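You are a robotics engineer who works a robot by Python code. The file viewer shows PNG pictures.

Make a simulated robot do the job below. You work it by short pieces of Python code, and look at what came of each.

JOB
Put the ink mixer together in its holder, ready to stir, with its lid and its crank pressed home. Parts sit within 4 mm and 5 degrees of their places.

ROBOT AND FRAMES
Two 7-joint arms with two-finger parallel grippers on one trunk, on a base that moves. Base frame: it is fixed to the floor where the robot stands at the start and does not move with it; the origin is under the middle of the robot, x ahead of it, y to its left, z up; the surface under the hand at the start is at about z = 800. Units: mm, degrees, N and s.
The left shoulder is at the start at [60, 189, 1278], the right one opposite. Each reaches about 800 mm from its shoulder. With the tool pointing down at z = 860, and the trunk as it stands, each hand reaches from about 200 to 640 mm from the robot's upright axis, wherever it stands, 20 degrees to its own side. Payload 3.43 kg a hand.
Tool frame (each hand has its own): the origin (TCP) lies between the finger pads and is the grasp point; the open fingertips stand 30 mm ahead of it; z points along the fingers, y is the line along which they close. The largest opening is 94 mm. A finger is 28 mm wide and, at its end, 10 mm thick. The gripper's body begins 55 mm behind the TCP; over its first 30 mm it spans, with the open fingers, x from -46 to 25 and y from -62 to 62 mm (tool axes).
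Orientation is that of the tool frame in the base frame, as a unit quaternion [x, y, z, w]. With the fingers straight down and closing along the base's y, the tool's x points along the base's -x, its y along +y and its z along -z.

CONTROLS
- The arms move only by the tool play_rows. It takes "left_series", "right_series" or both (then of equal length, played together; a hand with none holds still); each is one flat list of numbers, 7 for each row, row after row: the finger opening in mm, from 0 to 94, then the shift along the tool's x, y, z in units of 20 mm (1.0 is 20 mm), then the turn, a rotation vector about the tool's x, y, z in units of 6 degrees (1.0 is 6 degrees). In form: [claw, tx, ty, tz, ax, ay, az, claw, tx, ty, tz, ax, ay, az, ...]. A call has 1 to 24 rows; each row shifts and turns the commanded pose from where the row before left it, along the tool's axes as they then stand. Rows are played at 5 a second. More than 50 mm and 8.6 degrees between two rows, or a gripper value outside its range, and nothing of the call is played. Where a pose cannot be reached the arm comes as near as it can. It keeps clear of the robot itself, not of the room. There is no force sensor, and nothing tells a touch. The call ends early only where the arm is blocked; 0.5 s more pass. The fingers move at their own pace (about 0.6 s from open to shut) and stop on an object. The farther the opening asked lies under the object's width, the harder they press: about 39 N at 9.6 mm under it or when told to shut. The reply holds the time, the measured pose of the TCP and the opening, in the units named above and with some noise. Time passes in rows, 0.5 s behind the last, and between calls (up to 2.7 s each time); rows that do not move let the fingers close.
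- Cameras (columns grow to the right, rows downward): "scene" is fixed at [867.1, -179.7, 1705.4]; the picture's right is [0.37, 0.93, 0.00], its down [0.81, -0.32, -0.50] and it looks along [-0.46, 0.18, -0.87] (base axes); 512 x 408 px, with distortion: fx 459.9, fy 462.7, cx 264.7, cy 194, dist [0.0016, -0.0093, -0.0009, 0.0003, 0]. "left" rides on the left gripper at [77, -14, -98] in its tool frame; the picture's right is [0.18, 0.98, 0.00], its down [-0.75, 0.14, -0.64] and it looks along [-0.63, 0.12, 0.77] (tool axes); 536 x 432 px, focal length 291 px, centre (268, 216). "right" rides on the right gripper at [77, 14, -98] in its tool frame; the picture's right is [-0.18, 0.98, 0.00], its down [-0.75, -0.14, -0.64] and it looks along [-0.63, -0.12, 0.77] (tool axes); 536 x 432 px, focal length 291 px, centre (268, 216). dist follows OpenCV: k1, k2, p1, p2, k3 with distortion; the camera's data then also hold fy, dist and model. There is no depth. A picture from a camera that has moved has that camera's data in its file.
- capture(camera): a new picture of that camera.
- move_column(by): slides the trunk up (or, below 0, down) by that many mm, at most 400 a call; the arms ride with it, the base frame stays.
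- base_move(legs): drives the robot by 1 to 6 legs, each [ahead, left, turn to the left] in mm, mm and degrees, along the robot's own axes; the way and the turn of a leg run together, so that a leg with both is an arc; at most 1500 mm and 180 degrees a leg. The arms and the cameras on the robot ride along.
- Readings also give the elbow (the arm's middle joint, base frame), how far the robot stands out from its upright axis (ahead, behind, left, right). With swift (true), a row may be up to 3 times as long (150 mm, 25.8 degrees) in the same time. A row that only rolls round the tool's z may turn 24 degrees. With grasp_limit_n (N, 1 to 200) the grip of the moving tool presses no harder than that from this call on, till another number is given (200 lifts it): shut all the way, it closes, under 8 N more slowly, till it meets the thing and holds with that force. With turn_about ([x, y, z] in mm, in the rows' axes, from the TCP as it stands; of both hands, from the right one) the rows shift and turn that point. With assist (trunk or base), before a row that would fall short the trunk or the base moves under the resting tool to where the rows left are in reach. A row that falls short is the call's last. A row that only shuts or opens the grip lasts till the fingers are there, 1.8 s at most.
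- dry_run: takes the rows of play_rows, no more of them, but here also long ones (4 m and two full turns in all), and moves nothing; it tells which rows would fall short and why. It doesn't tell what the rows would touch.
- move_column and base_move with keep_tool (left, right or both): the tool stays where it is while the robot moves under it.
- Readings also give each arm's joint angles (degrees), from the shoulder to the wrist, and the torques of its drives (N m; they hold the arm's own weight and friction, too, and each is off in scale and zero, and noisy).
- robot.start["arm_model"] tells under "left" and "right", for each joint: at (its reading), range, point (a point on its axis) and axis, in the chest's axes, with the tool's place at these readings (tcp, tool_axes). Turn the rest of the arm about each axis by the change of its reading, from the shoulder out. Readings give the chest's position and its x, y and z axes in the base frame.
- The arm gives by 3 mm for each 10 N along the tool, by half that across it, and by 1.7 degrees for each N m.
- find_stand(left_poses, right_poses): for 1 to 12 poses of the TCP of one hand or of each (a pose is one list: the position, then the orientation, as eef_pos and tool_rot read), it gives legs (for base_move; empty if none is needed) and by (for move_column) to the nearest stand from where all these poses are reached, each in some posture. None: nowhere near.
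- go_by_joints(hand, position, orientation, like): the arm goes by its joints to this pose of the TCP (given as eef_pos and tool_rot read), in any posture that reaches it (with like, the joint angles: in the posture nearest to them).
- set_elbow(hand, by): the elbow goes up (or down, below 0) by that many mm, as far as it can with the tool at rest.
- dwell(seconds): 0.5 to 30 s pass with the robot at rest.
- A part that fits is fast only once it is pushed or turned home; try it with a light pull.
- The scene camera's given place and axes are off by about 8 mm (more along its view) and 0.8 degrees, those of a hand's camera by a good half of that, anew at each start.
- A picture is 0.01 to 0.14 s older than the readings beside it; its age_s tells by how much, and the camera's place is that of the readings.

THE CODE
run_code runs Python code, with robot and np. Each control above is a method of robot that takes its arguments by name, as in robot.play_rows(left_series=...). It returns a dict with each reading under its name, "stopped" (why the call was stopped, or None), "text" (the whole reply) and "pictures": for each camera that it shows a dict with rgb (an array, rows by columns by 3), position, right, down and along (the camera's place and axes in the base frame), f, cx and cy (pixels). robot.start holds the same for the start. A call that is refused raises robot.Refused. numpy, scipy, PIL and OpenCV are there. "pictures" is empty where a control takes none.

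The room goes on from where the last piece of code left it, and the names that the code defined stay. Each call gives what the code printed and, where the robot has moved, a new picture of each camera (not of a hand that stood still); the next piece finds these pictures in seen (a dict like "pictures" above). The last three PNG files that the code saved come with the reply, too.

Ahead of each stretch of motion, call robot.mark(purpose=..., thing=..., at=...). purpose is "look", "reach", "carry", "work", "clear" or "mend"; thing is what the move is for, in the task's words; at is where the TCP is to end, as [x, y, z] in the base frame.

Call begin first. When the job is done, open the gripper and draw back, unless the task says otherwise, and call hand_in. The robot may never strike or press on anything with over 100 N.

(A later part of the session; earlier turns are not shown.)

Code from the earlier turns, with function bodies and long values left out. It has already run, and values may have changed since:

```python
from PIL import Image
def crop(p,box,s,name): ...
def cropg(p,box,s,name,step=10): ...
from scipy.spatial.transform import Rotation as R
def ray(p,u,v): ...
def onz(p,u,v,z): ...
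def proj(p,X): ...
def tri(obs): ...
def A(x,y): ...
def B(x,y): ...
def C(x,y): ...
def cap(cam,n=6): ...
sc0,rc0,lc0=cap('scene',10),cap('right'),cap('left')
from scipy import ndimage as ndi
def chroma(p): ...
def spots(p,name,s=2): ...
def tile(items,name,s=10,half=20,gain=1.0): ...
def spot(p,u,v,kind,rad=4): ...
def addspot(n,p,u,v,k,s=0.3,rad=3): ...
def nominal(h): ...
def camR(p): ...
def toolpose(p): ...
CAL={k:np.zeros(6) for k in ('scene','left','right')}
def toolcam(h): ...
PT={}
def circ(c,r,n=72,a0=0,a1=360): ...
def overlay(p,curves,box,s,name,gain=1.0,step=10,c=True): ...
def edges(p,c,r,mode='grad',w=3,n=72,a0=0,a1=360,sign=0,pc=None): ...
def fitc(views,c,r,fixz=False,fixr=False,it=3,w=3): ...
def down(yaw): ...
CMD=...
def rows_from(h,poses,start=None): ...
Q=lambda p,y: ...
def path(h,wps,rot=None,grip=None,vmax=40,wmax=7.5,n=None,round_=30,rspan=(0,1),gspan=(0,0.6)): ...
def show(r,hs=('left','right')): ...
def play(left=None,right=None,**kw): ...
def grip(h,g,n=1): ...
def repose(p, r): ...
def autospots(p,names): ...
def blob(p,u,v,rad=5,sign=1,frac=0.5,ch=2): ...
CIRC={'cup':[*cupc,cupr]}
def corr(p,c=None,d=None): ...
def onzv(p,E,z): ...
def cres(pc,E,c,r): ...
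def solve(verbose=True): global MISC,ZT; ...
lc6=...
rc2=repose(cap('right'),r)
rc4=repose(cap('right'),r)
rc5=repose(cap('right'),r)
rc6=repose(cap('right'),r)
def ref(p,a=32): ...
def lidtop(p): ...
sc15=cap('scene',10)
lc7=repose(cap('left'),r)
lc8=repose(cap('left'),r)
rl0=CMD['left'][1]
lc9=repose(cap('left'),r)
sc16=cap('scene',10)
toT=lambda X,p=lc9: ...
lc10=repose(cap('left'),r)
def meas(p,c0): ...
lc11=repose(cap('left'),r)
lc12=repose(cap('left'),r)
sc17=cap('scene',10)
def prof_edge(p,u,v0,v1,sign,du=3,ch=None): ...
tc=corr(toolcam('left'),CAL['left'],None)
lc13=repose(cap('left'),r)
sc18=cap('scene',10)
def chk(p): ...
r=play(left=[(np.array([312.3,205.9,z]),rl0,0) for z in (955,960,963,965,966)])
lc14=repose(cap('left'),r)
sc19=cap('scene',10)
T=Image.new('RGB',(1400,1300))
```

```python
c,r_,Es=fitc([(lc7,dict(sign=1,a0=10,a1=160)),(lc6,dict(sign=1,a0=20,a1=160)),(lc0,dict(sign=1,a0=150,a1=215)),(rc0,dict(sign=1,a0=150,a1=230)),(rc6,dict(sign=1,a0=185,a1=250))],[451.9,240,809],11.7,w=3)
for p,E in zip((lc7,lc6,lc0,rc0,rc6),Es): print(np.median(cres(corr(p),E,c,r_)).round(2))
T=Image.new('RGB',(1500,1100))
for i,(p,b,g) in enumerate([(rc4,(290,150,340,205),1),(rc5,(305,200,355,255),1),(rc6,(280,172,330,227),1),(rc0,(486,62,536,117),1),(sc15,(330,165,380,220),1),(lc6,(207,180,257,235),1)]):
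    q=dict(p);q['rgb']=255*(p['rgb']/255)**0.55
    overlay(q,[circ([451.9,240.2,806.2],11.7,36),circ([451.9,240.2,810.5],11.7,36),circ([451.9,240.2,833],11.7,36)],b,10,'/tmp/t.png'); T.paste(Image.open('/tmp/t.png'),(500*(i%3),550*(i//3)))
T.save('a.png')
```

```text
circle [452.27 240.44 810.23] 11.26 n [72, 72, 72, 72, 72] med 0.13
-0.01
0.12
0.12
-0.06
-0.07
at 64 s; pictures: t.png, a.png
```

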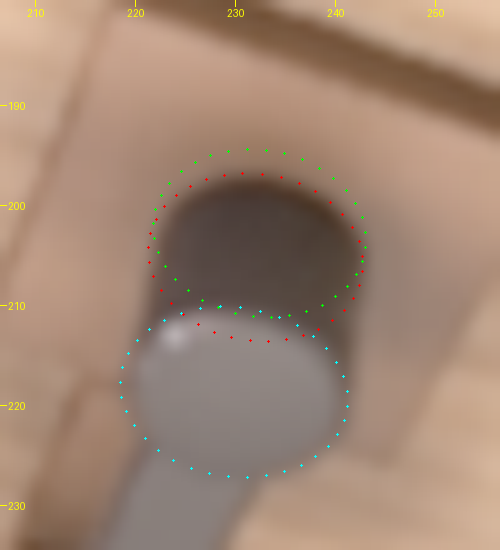

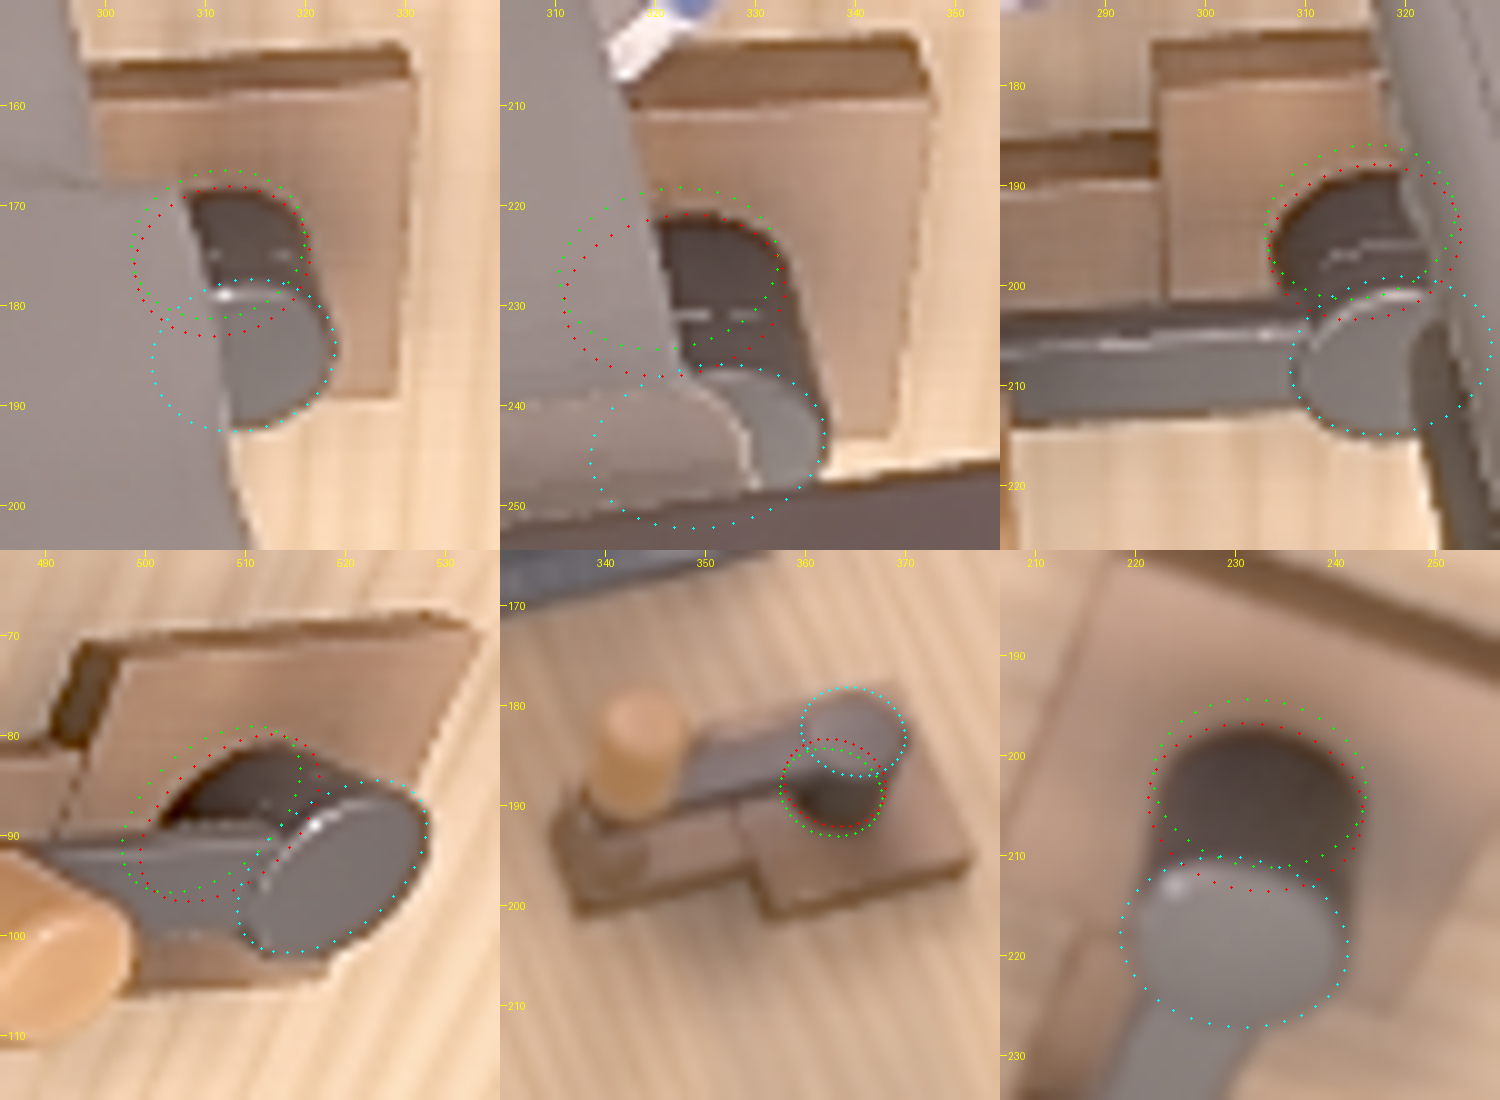

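```python
robot.mark(purpose='work',thing='mixer crank',at=[311.5,205.5,986])
P=lambda z,g,x=312.2,y=205.7:(np.array([x,y,z],float),rl0,g)
pp=[P(962,0),P(958.5,0),P(958.5,38),P(966,38),P(980,38),P(991,38),P(995,38),P(995,0),P(992,0,y=205.0),P(988,0,y=205.0),P(984,0,y=205.0)]
r=play(left=pp)
lc16=repose(cap('left'),r); sc20=cap('scene',10)
print('knob top edge',prof_edge(sc20,307,94,102,-1,du=1),'arm',prof_edge(sc20,315,111,117,1,du=1))
cropg(sc20,(285,70,380,180),9,'b.png')
```

```text
t 67.6 stopped None chest [-0.8, 0.2, 1199.5]
left: cmd [312.2 205.  984. ] read [310.1 204.5 990.5] drot [ 0.07 -0.25 -0.13] w 0.0
   q [3.5, 6.6, 36.1, 123.3, -0.3, 13.8, -100.3] tau [-0.56, -3.27, -4.25, -1.31, 0.08, -0.31, 0.06]
left cam-read [2.1 0.3 0.2] [ 0.14  0.01 -0.  ]
knob top edge 98.5 arm 113.5
at 68 s; pictures: scene, left, b.png
```

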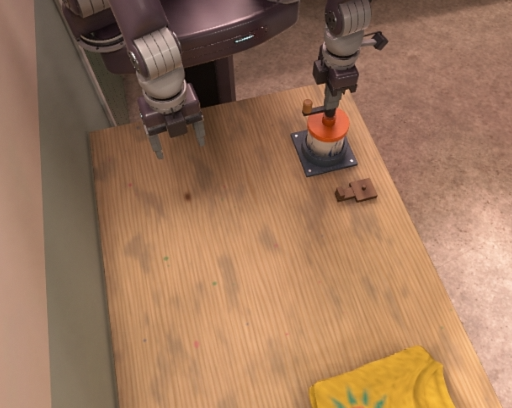

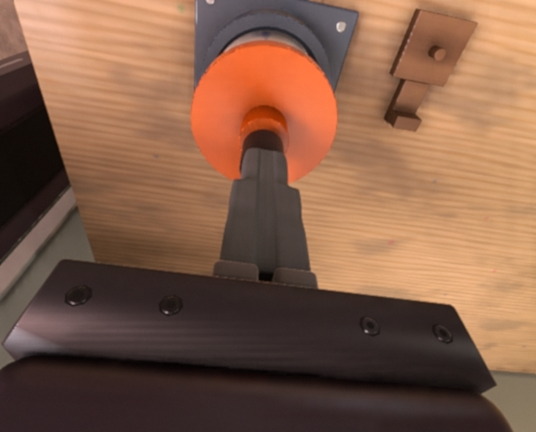

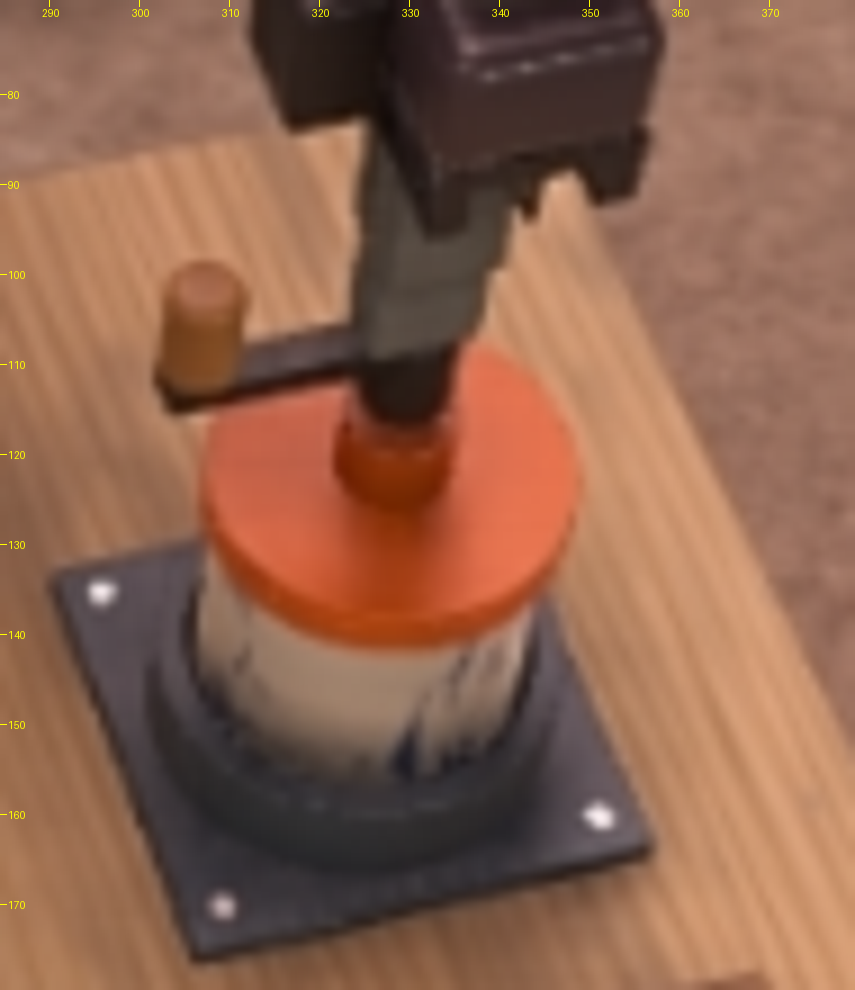

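```python
r=play(left=[P(z,0,x=312.4,y=205.0) for z in (980,976,973,972,972)])
lc17=repose(cap('left'),r); sc21=cap('scene',10)
for s in (sc18,sc20,sc21): print('knob top edge',prof_edge(s,307,94,102,-1,du=1),'arm',prof_edge(s,315,111,117,1,du=1),'lid front',prof_edge(s,329,138,146,1,du=2,ch=[0,1,1]),'hub foot',prof_edge(s,329,113,120,1,du=1))
for p in (lc16,lc17): print('boss base',prof_edge(p,263,100,112,-1),'boss top',prof_edge(p,263,113,124,1),'foot',prof_edge(p,263,125,137,-1),'lid edge',prof_edge(p,263,36,48,1,ch=[1,0,-1]),np.round(blob(p,341,26,10),2))
T=Image.new('RGB',(1400,1100))
for i,p in enumerate((lc16,lc17)):
    q=dict(p);q['rgb']=255*(p['rgb']/255)**0.6
    cropg(q,(228,80,298,190),10,'/tmp/t.png'); T.paste(Image.open('/tmp/t.png'),(700*i,0))
T.save('a.png')
```

```text
t 68.9 stopped stopped in row 5 (left hand): the arm was blocked; the commanded pose is now the measured one chest [1.1, 0.3, 1199.2]
left: cmd [312.4 205.  972. ] read [313.6 204.8 992.2] drot [ 0.22 -0.42  0.03] w 0.0
   q [3.5, 6.5, 35.9, 123.2, -1.0, 14.1, -99.6] tau [0.54, -5.21, -5.04, -2.55, 0.08, -0.31, -0.02]
time: 68.9
left_eef_pos: [313.6, 204.8, 992.2]
left_tool_rot: [0.749, 0.663, 0.004, 0.001]
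left_gripper_width: 0.0
left_joint angles: [3.5, 6.5, 35.9, 123.2, -1.0, 14.1, -99.6]
left_joint torques: [0.54, -5.21, -5.04, -2.55, 0.08, -0.31, -0.02]
left_elbow: [207.1, 197.9, 1447.5]
right_eef_pos: [332.3, -130.4, 1041.5]
right_tool_rot: [0.0, 1.0, -0.001, 0.0]
right_gripper_width: 69.7
right_joint angles: [-12.2, 3.5, 29.0, 120.4, -0.4, 27.1, 12.7]
right_joint torques: [-0.26, -7.69, -6.74, -3.28, 0.0, -0.03, 0.01]
right_elbow: [182.6, -165.5, 1474.6]
left joints allow a turn about the tool's z of: [70.0, -270.0]
trunk travel left (down, up): [-772.0, 218.0]
robot x, y, heading: [0.7, 0.5, -0.0]
stands out: [382.0, 230.0, 310.0, 266.0]
chest position: [1.1, 0.3, 1199.2]
chest axes: [[1.0, -0.0001, -0.0009], [0.0001, 1.0, -0.0003], [0.0009, 0.0003, 1.0]]
stopped in row 5 (left hand): the arm was blocked; the commanded pose is now the measured one
left cam-read [ 1.5  1.1 -1.2] [ 0.12  0.15 -0.11]
knob top edge 99.3 arm 114.0 lid front 141.9 hub foot 116.9
knob top edge 98.5 arm 113.5 lid front 141.8 hub foot 116.9
knob top edge 98.4 arm 113.4 lid front 142.0 hub foot 117.3
boss base 104.6 boss top 117.7 foot 128.9 lid edge 39.6 [339.74  26.39]
boss base 107.3 boss top 119.5 foot 131.7 lid edge 42.7 [334.95  29.12]
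at 69 s; pictures: scene, left, t.png, a.png
```

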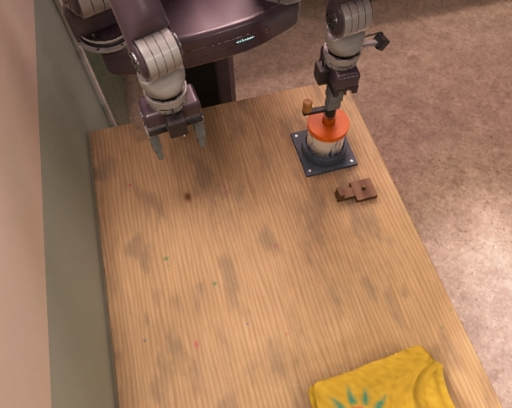

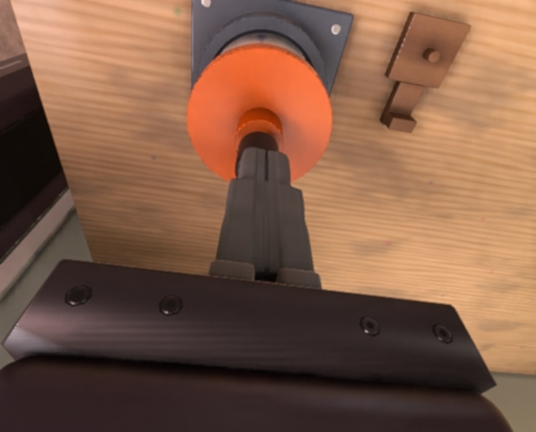

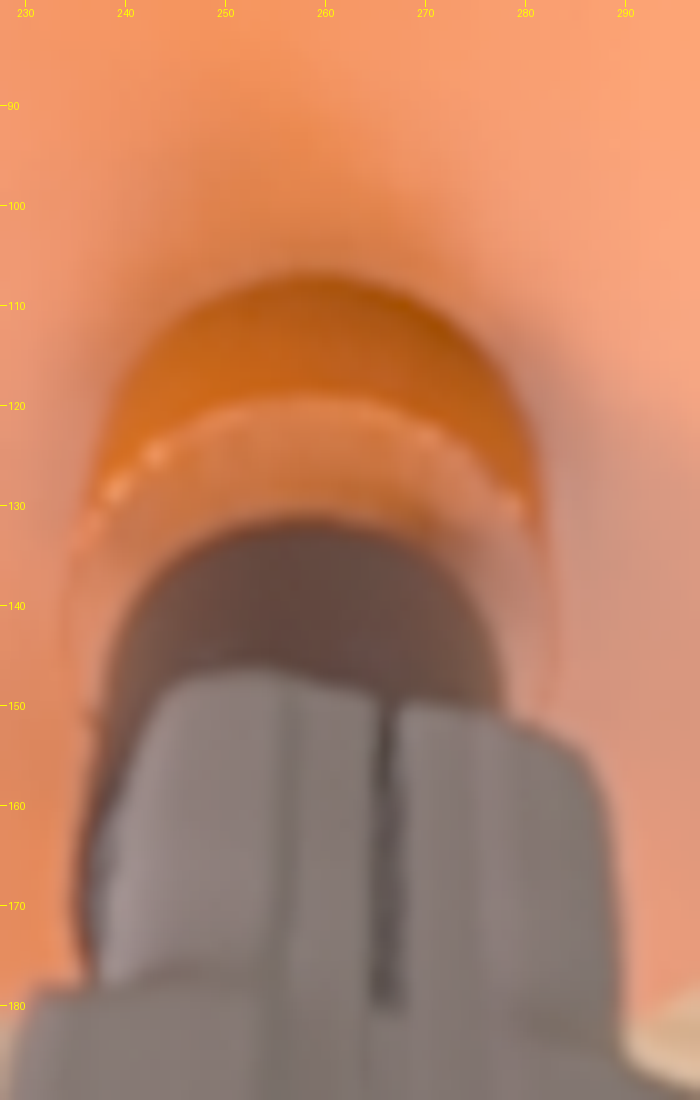

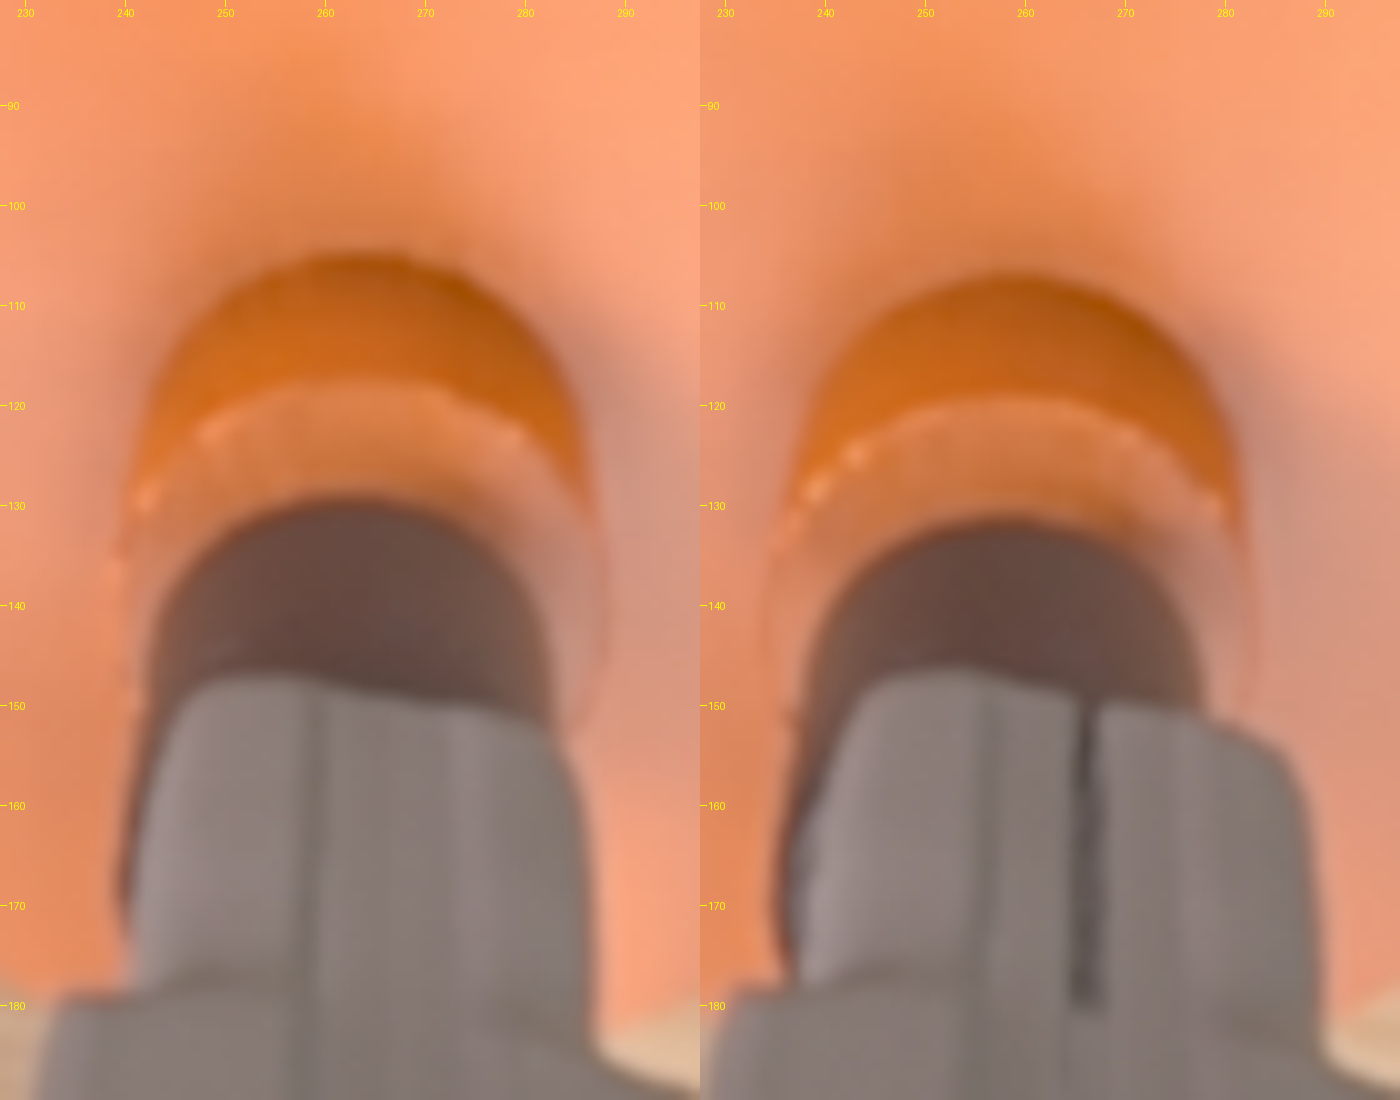

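```python
CMD['left']=[np.array([313.6,204.8,992.0]),R.from_quat(r['left_tool_rot']),0]
def gap(p):
    pc=corr(p)
    cb,_,_=fitc([(p,dict(sign=1,a0=50,a1=120))],onz(pc,260,prof_edge(p,260,100,128,-1),903.3)-[0,14.8,0],14.8,fixr=True,fixz=True,w=3)
    return pc,cb
for n,p,(v0,v1) in (('lc12',lc12,(150,156)),('lc13',lc13,(154,160)),('lc16',lc16,(125,135)),('lc17',lc17,(127,137))):
    pc,cb=gap(p); u=proj(pc,cb+[0,11.5,30])[0,0]
    v=prof_edge(p,u,v0,v1,-1,ch=[1,0,-1],du=2)
    zs=np.arange(920,945,.05); e=[np.linalg.norm(onz(pc,u,v,z)[:2]-cb[:2])-11.5 for z in zs]; print(n,v,'foot z',zs[np.argmin(np.abs(e))].round(1))
```

```text
circle [311.31 204.78 903.3 ] 14.8 n [72] med 0.12
lc12 152.4 foot z 932.2
circle [312.15 204.13 903.3 ] 14.8 n [72] med 0.01
lc13 156.8 foot z 931.9
circle [311.34 204.49 903.3 ] 14.8 n [72] med 0.0
lc16 129.0 foot z 931.9
circle [312.   203.14 903.3 ] 14.8 n [72] med 0.01
lc17 131.1 foot z 931.9
at 69 s; pictures: none, as the robot has not moved
```

```python
robot.mark(purpose='clear',thing='mixer crank',at=[340,330,1085])
pp=path('left',[[313.6,205,1045],[340,330,1085]],grip=94,vmax=32,round_=30,gspan=(0.08,0.8))
r=play(left=pp)
lc18=repose(cap('left'),r); sc22=cap('scene',10)
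cropg(sc22,(280,85,385,210),8,'b.png')
cl,rl,El=fitc([(sc22,dict(a0=110,a1=200)),(sc22,dict(sign=-1,a0=-60,a1=20))],[312,205,903.5],47.25,fixr=True,fixz=True,w=2)
print('ring',CIRC['ring'],'knob',onz(corr(sc22),307.3,101.6,984.3))
overlay(lc18,[circ([313.3,206.2,903.5],47.25),circ(CIRC['ring'][:3],54.8)],(170,110,350,280),5,'a.png',1.1)
T=Image.new('RGB',(1024,408)); T.paste(Image.fromarray(sc0['rgb'].astype(np.uint8)),(0,0)); T.paste(Image.fromarray(sc22['rgb'].astype(np.uint8)),(512,0)); T.save('c.png')
```

```text
t 71.0 stopped None chest [1.1, 0.6, 1198.8]
left: cmd [ 340.  330. 1085.] read [ 340.9  331.3 1082.1] drot [-0.25 -0.07 -0.16] w 93.8
   q [27.0, 4.9, 23.1, 114.2, 0.4, 37.4, -124.4] tau [0.27, -8.71, -8.23, -3.68, -0.1, 0.02, -0.05]
left cam-read [ 1.4  0.5 -0.7] [0.15 0.08 0.03]
circle [311.09 205.64 903.5 ] 47.25 n [52, 71] med 0.25
ring [313.33 206.23 832.3   54.8 ] knob [303.57 151.21 984.3 ]
at 71 s; pictures: scene, left, b.png, a.png, c.png
```

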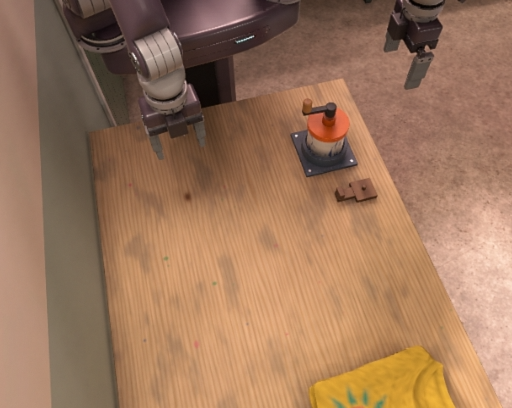

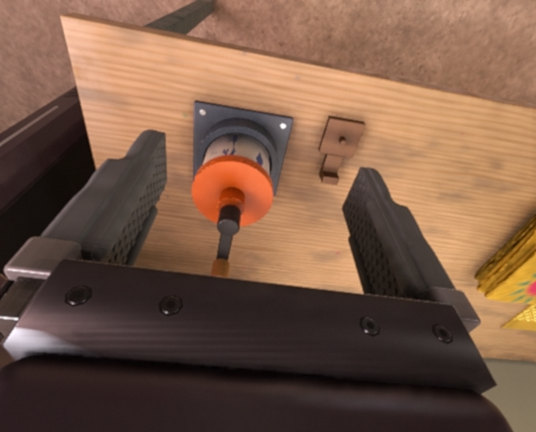

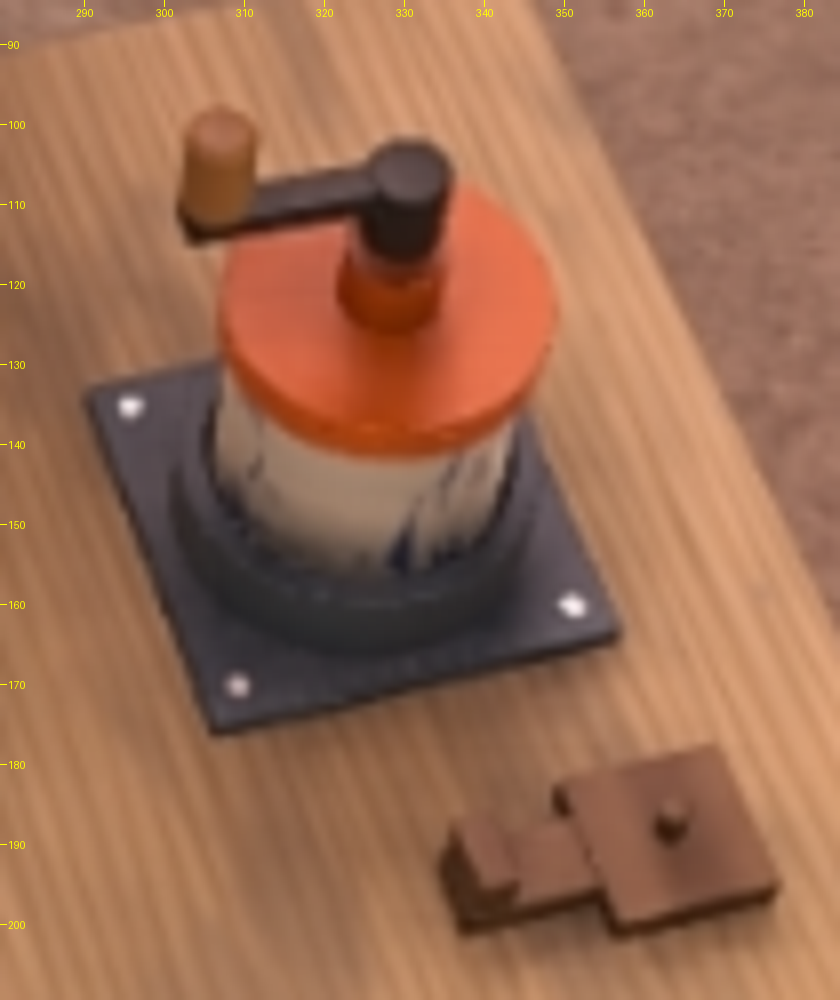

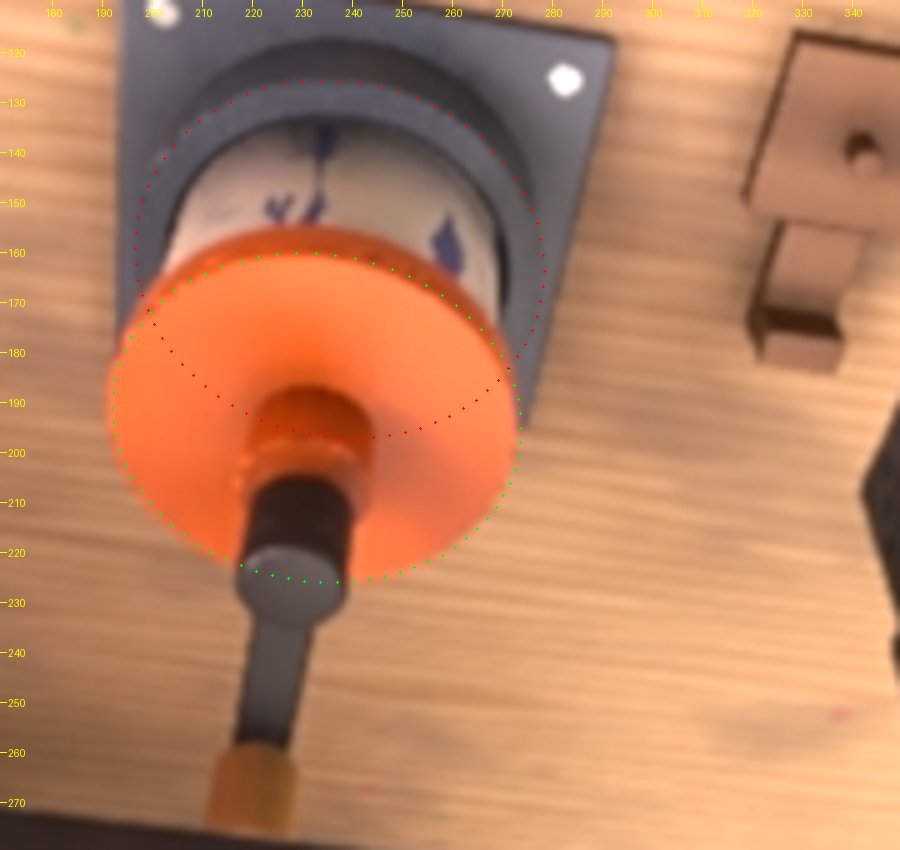

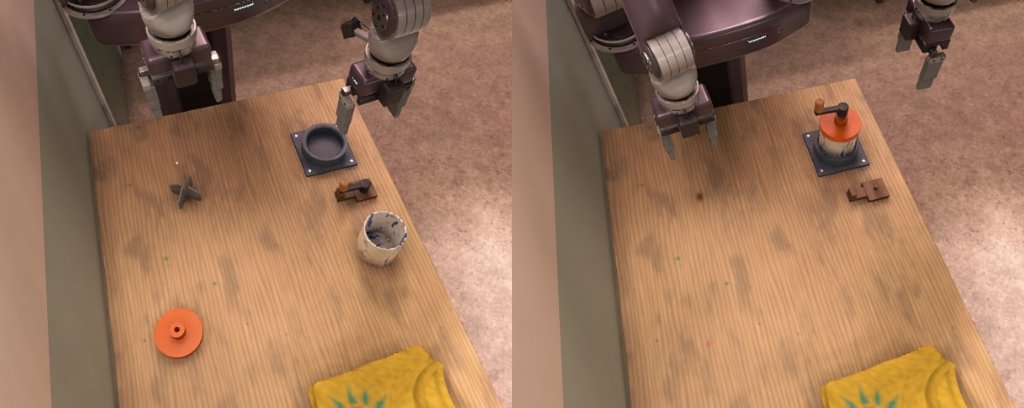

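Request:
hand_in()

```text
Handed in.
```

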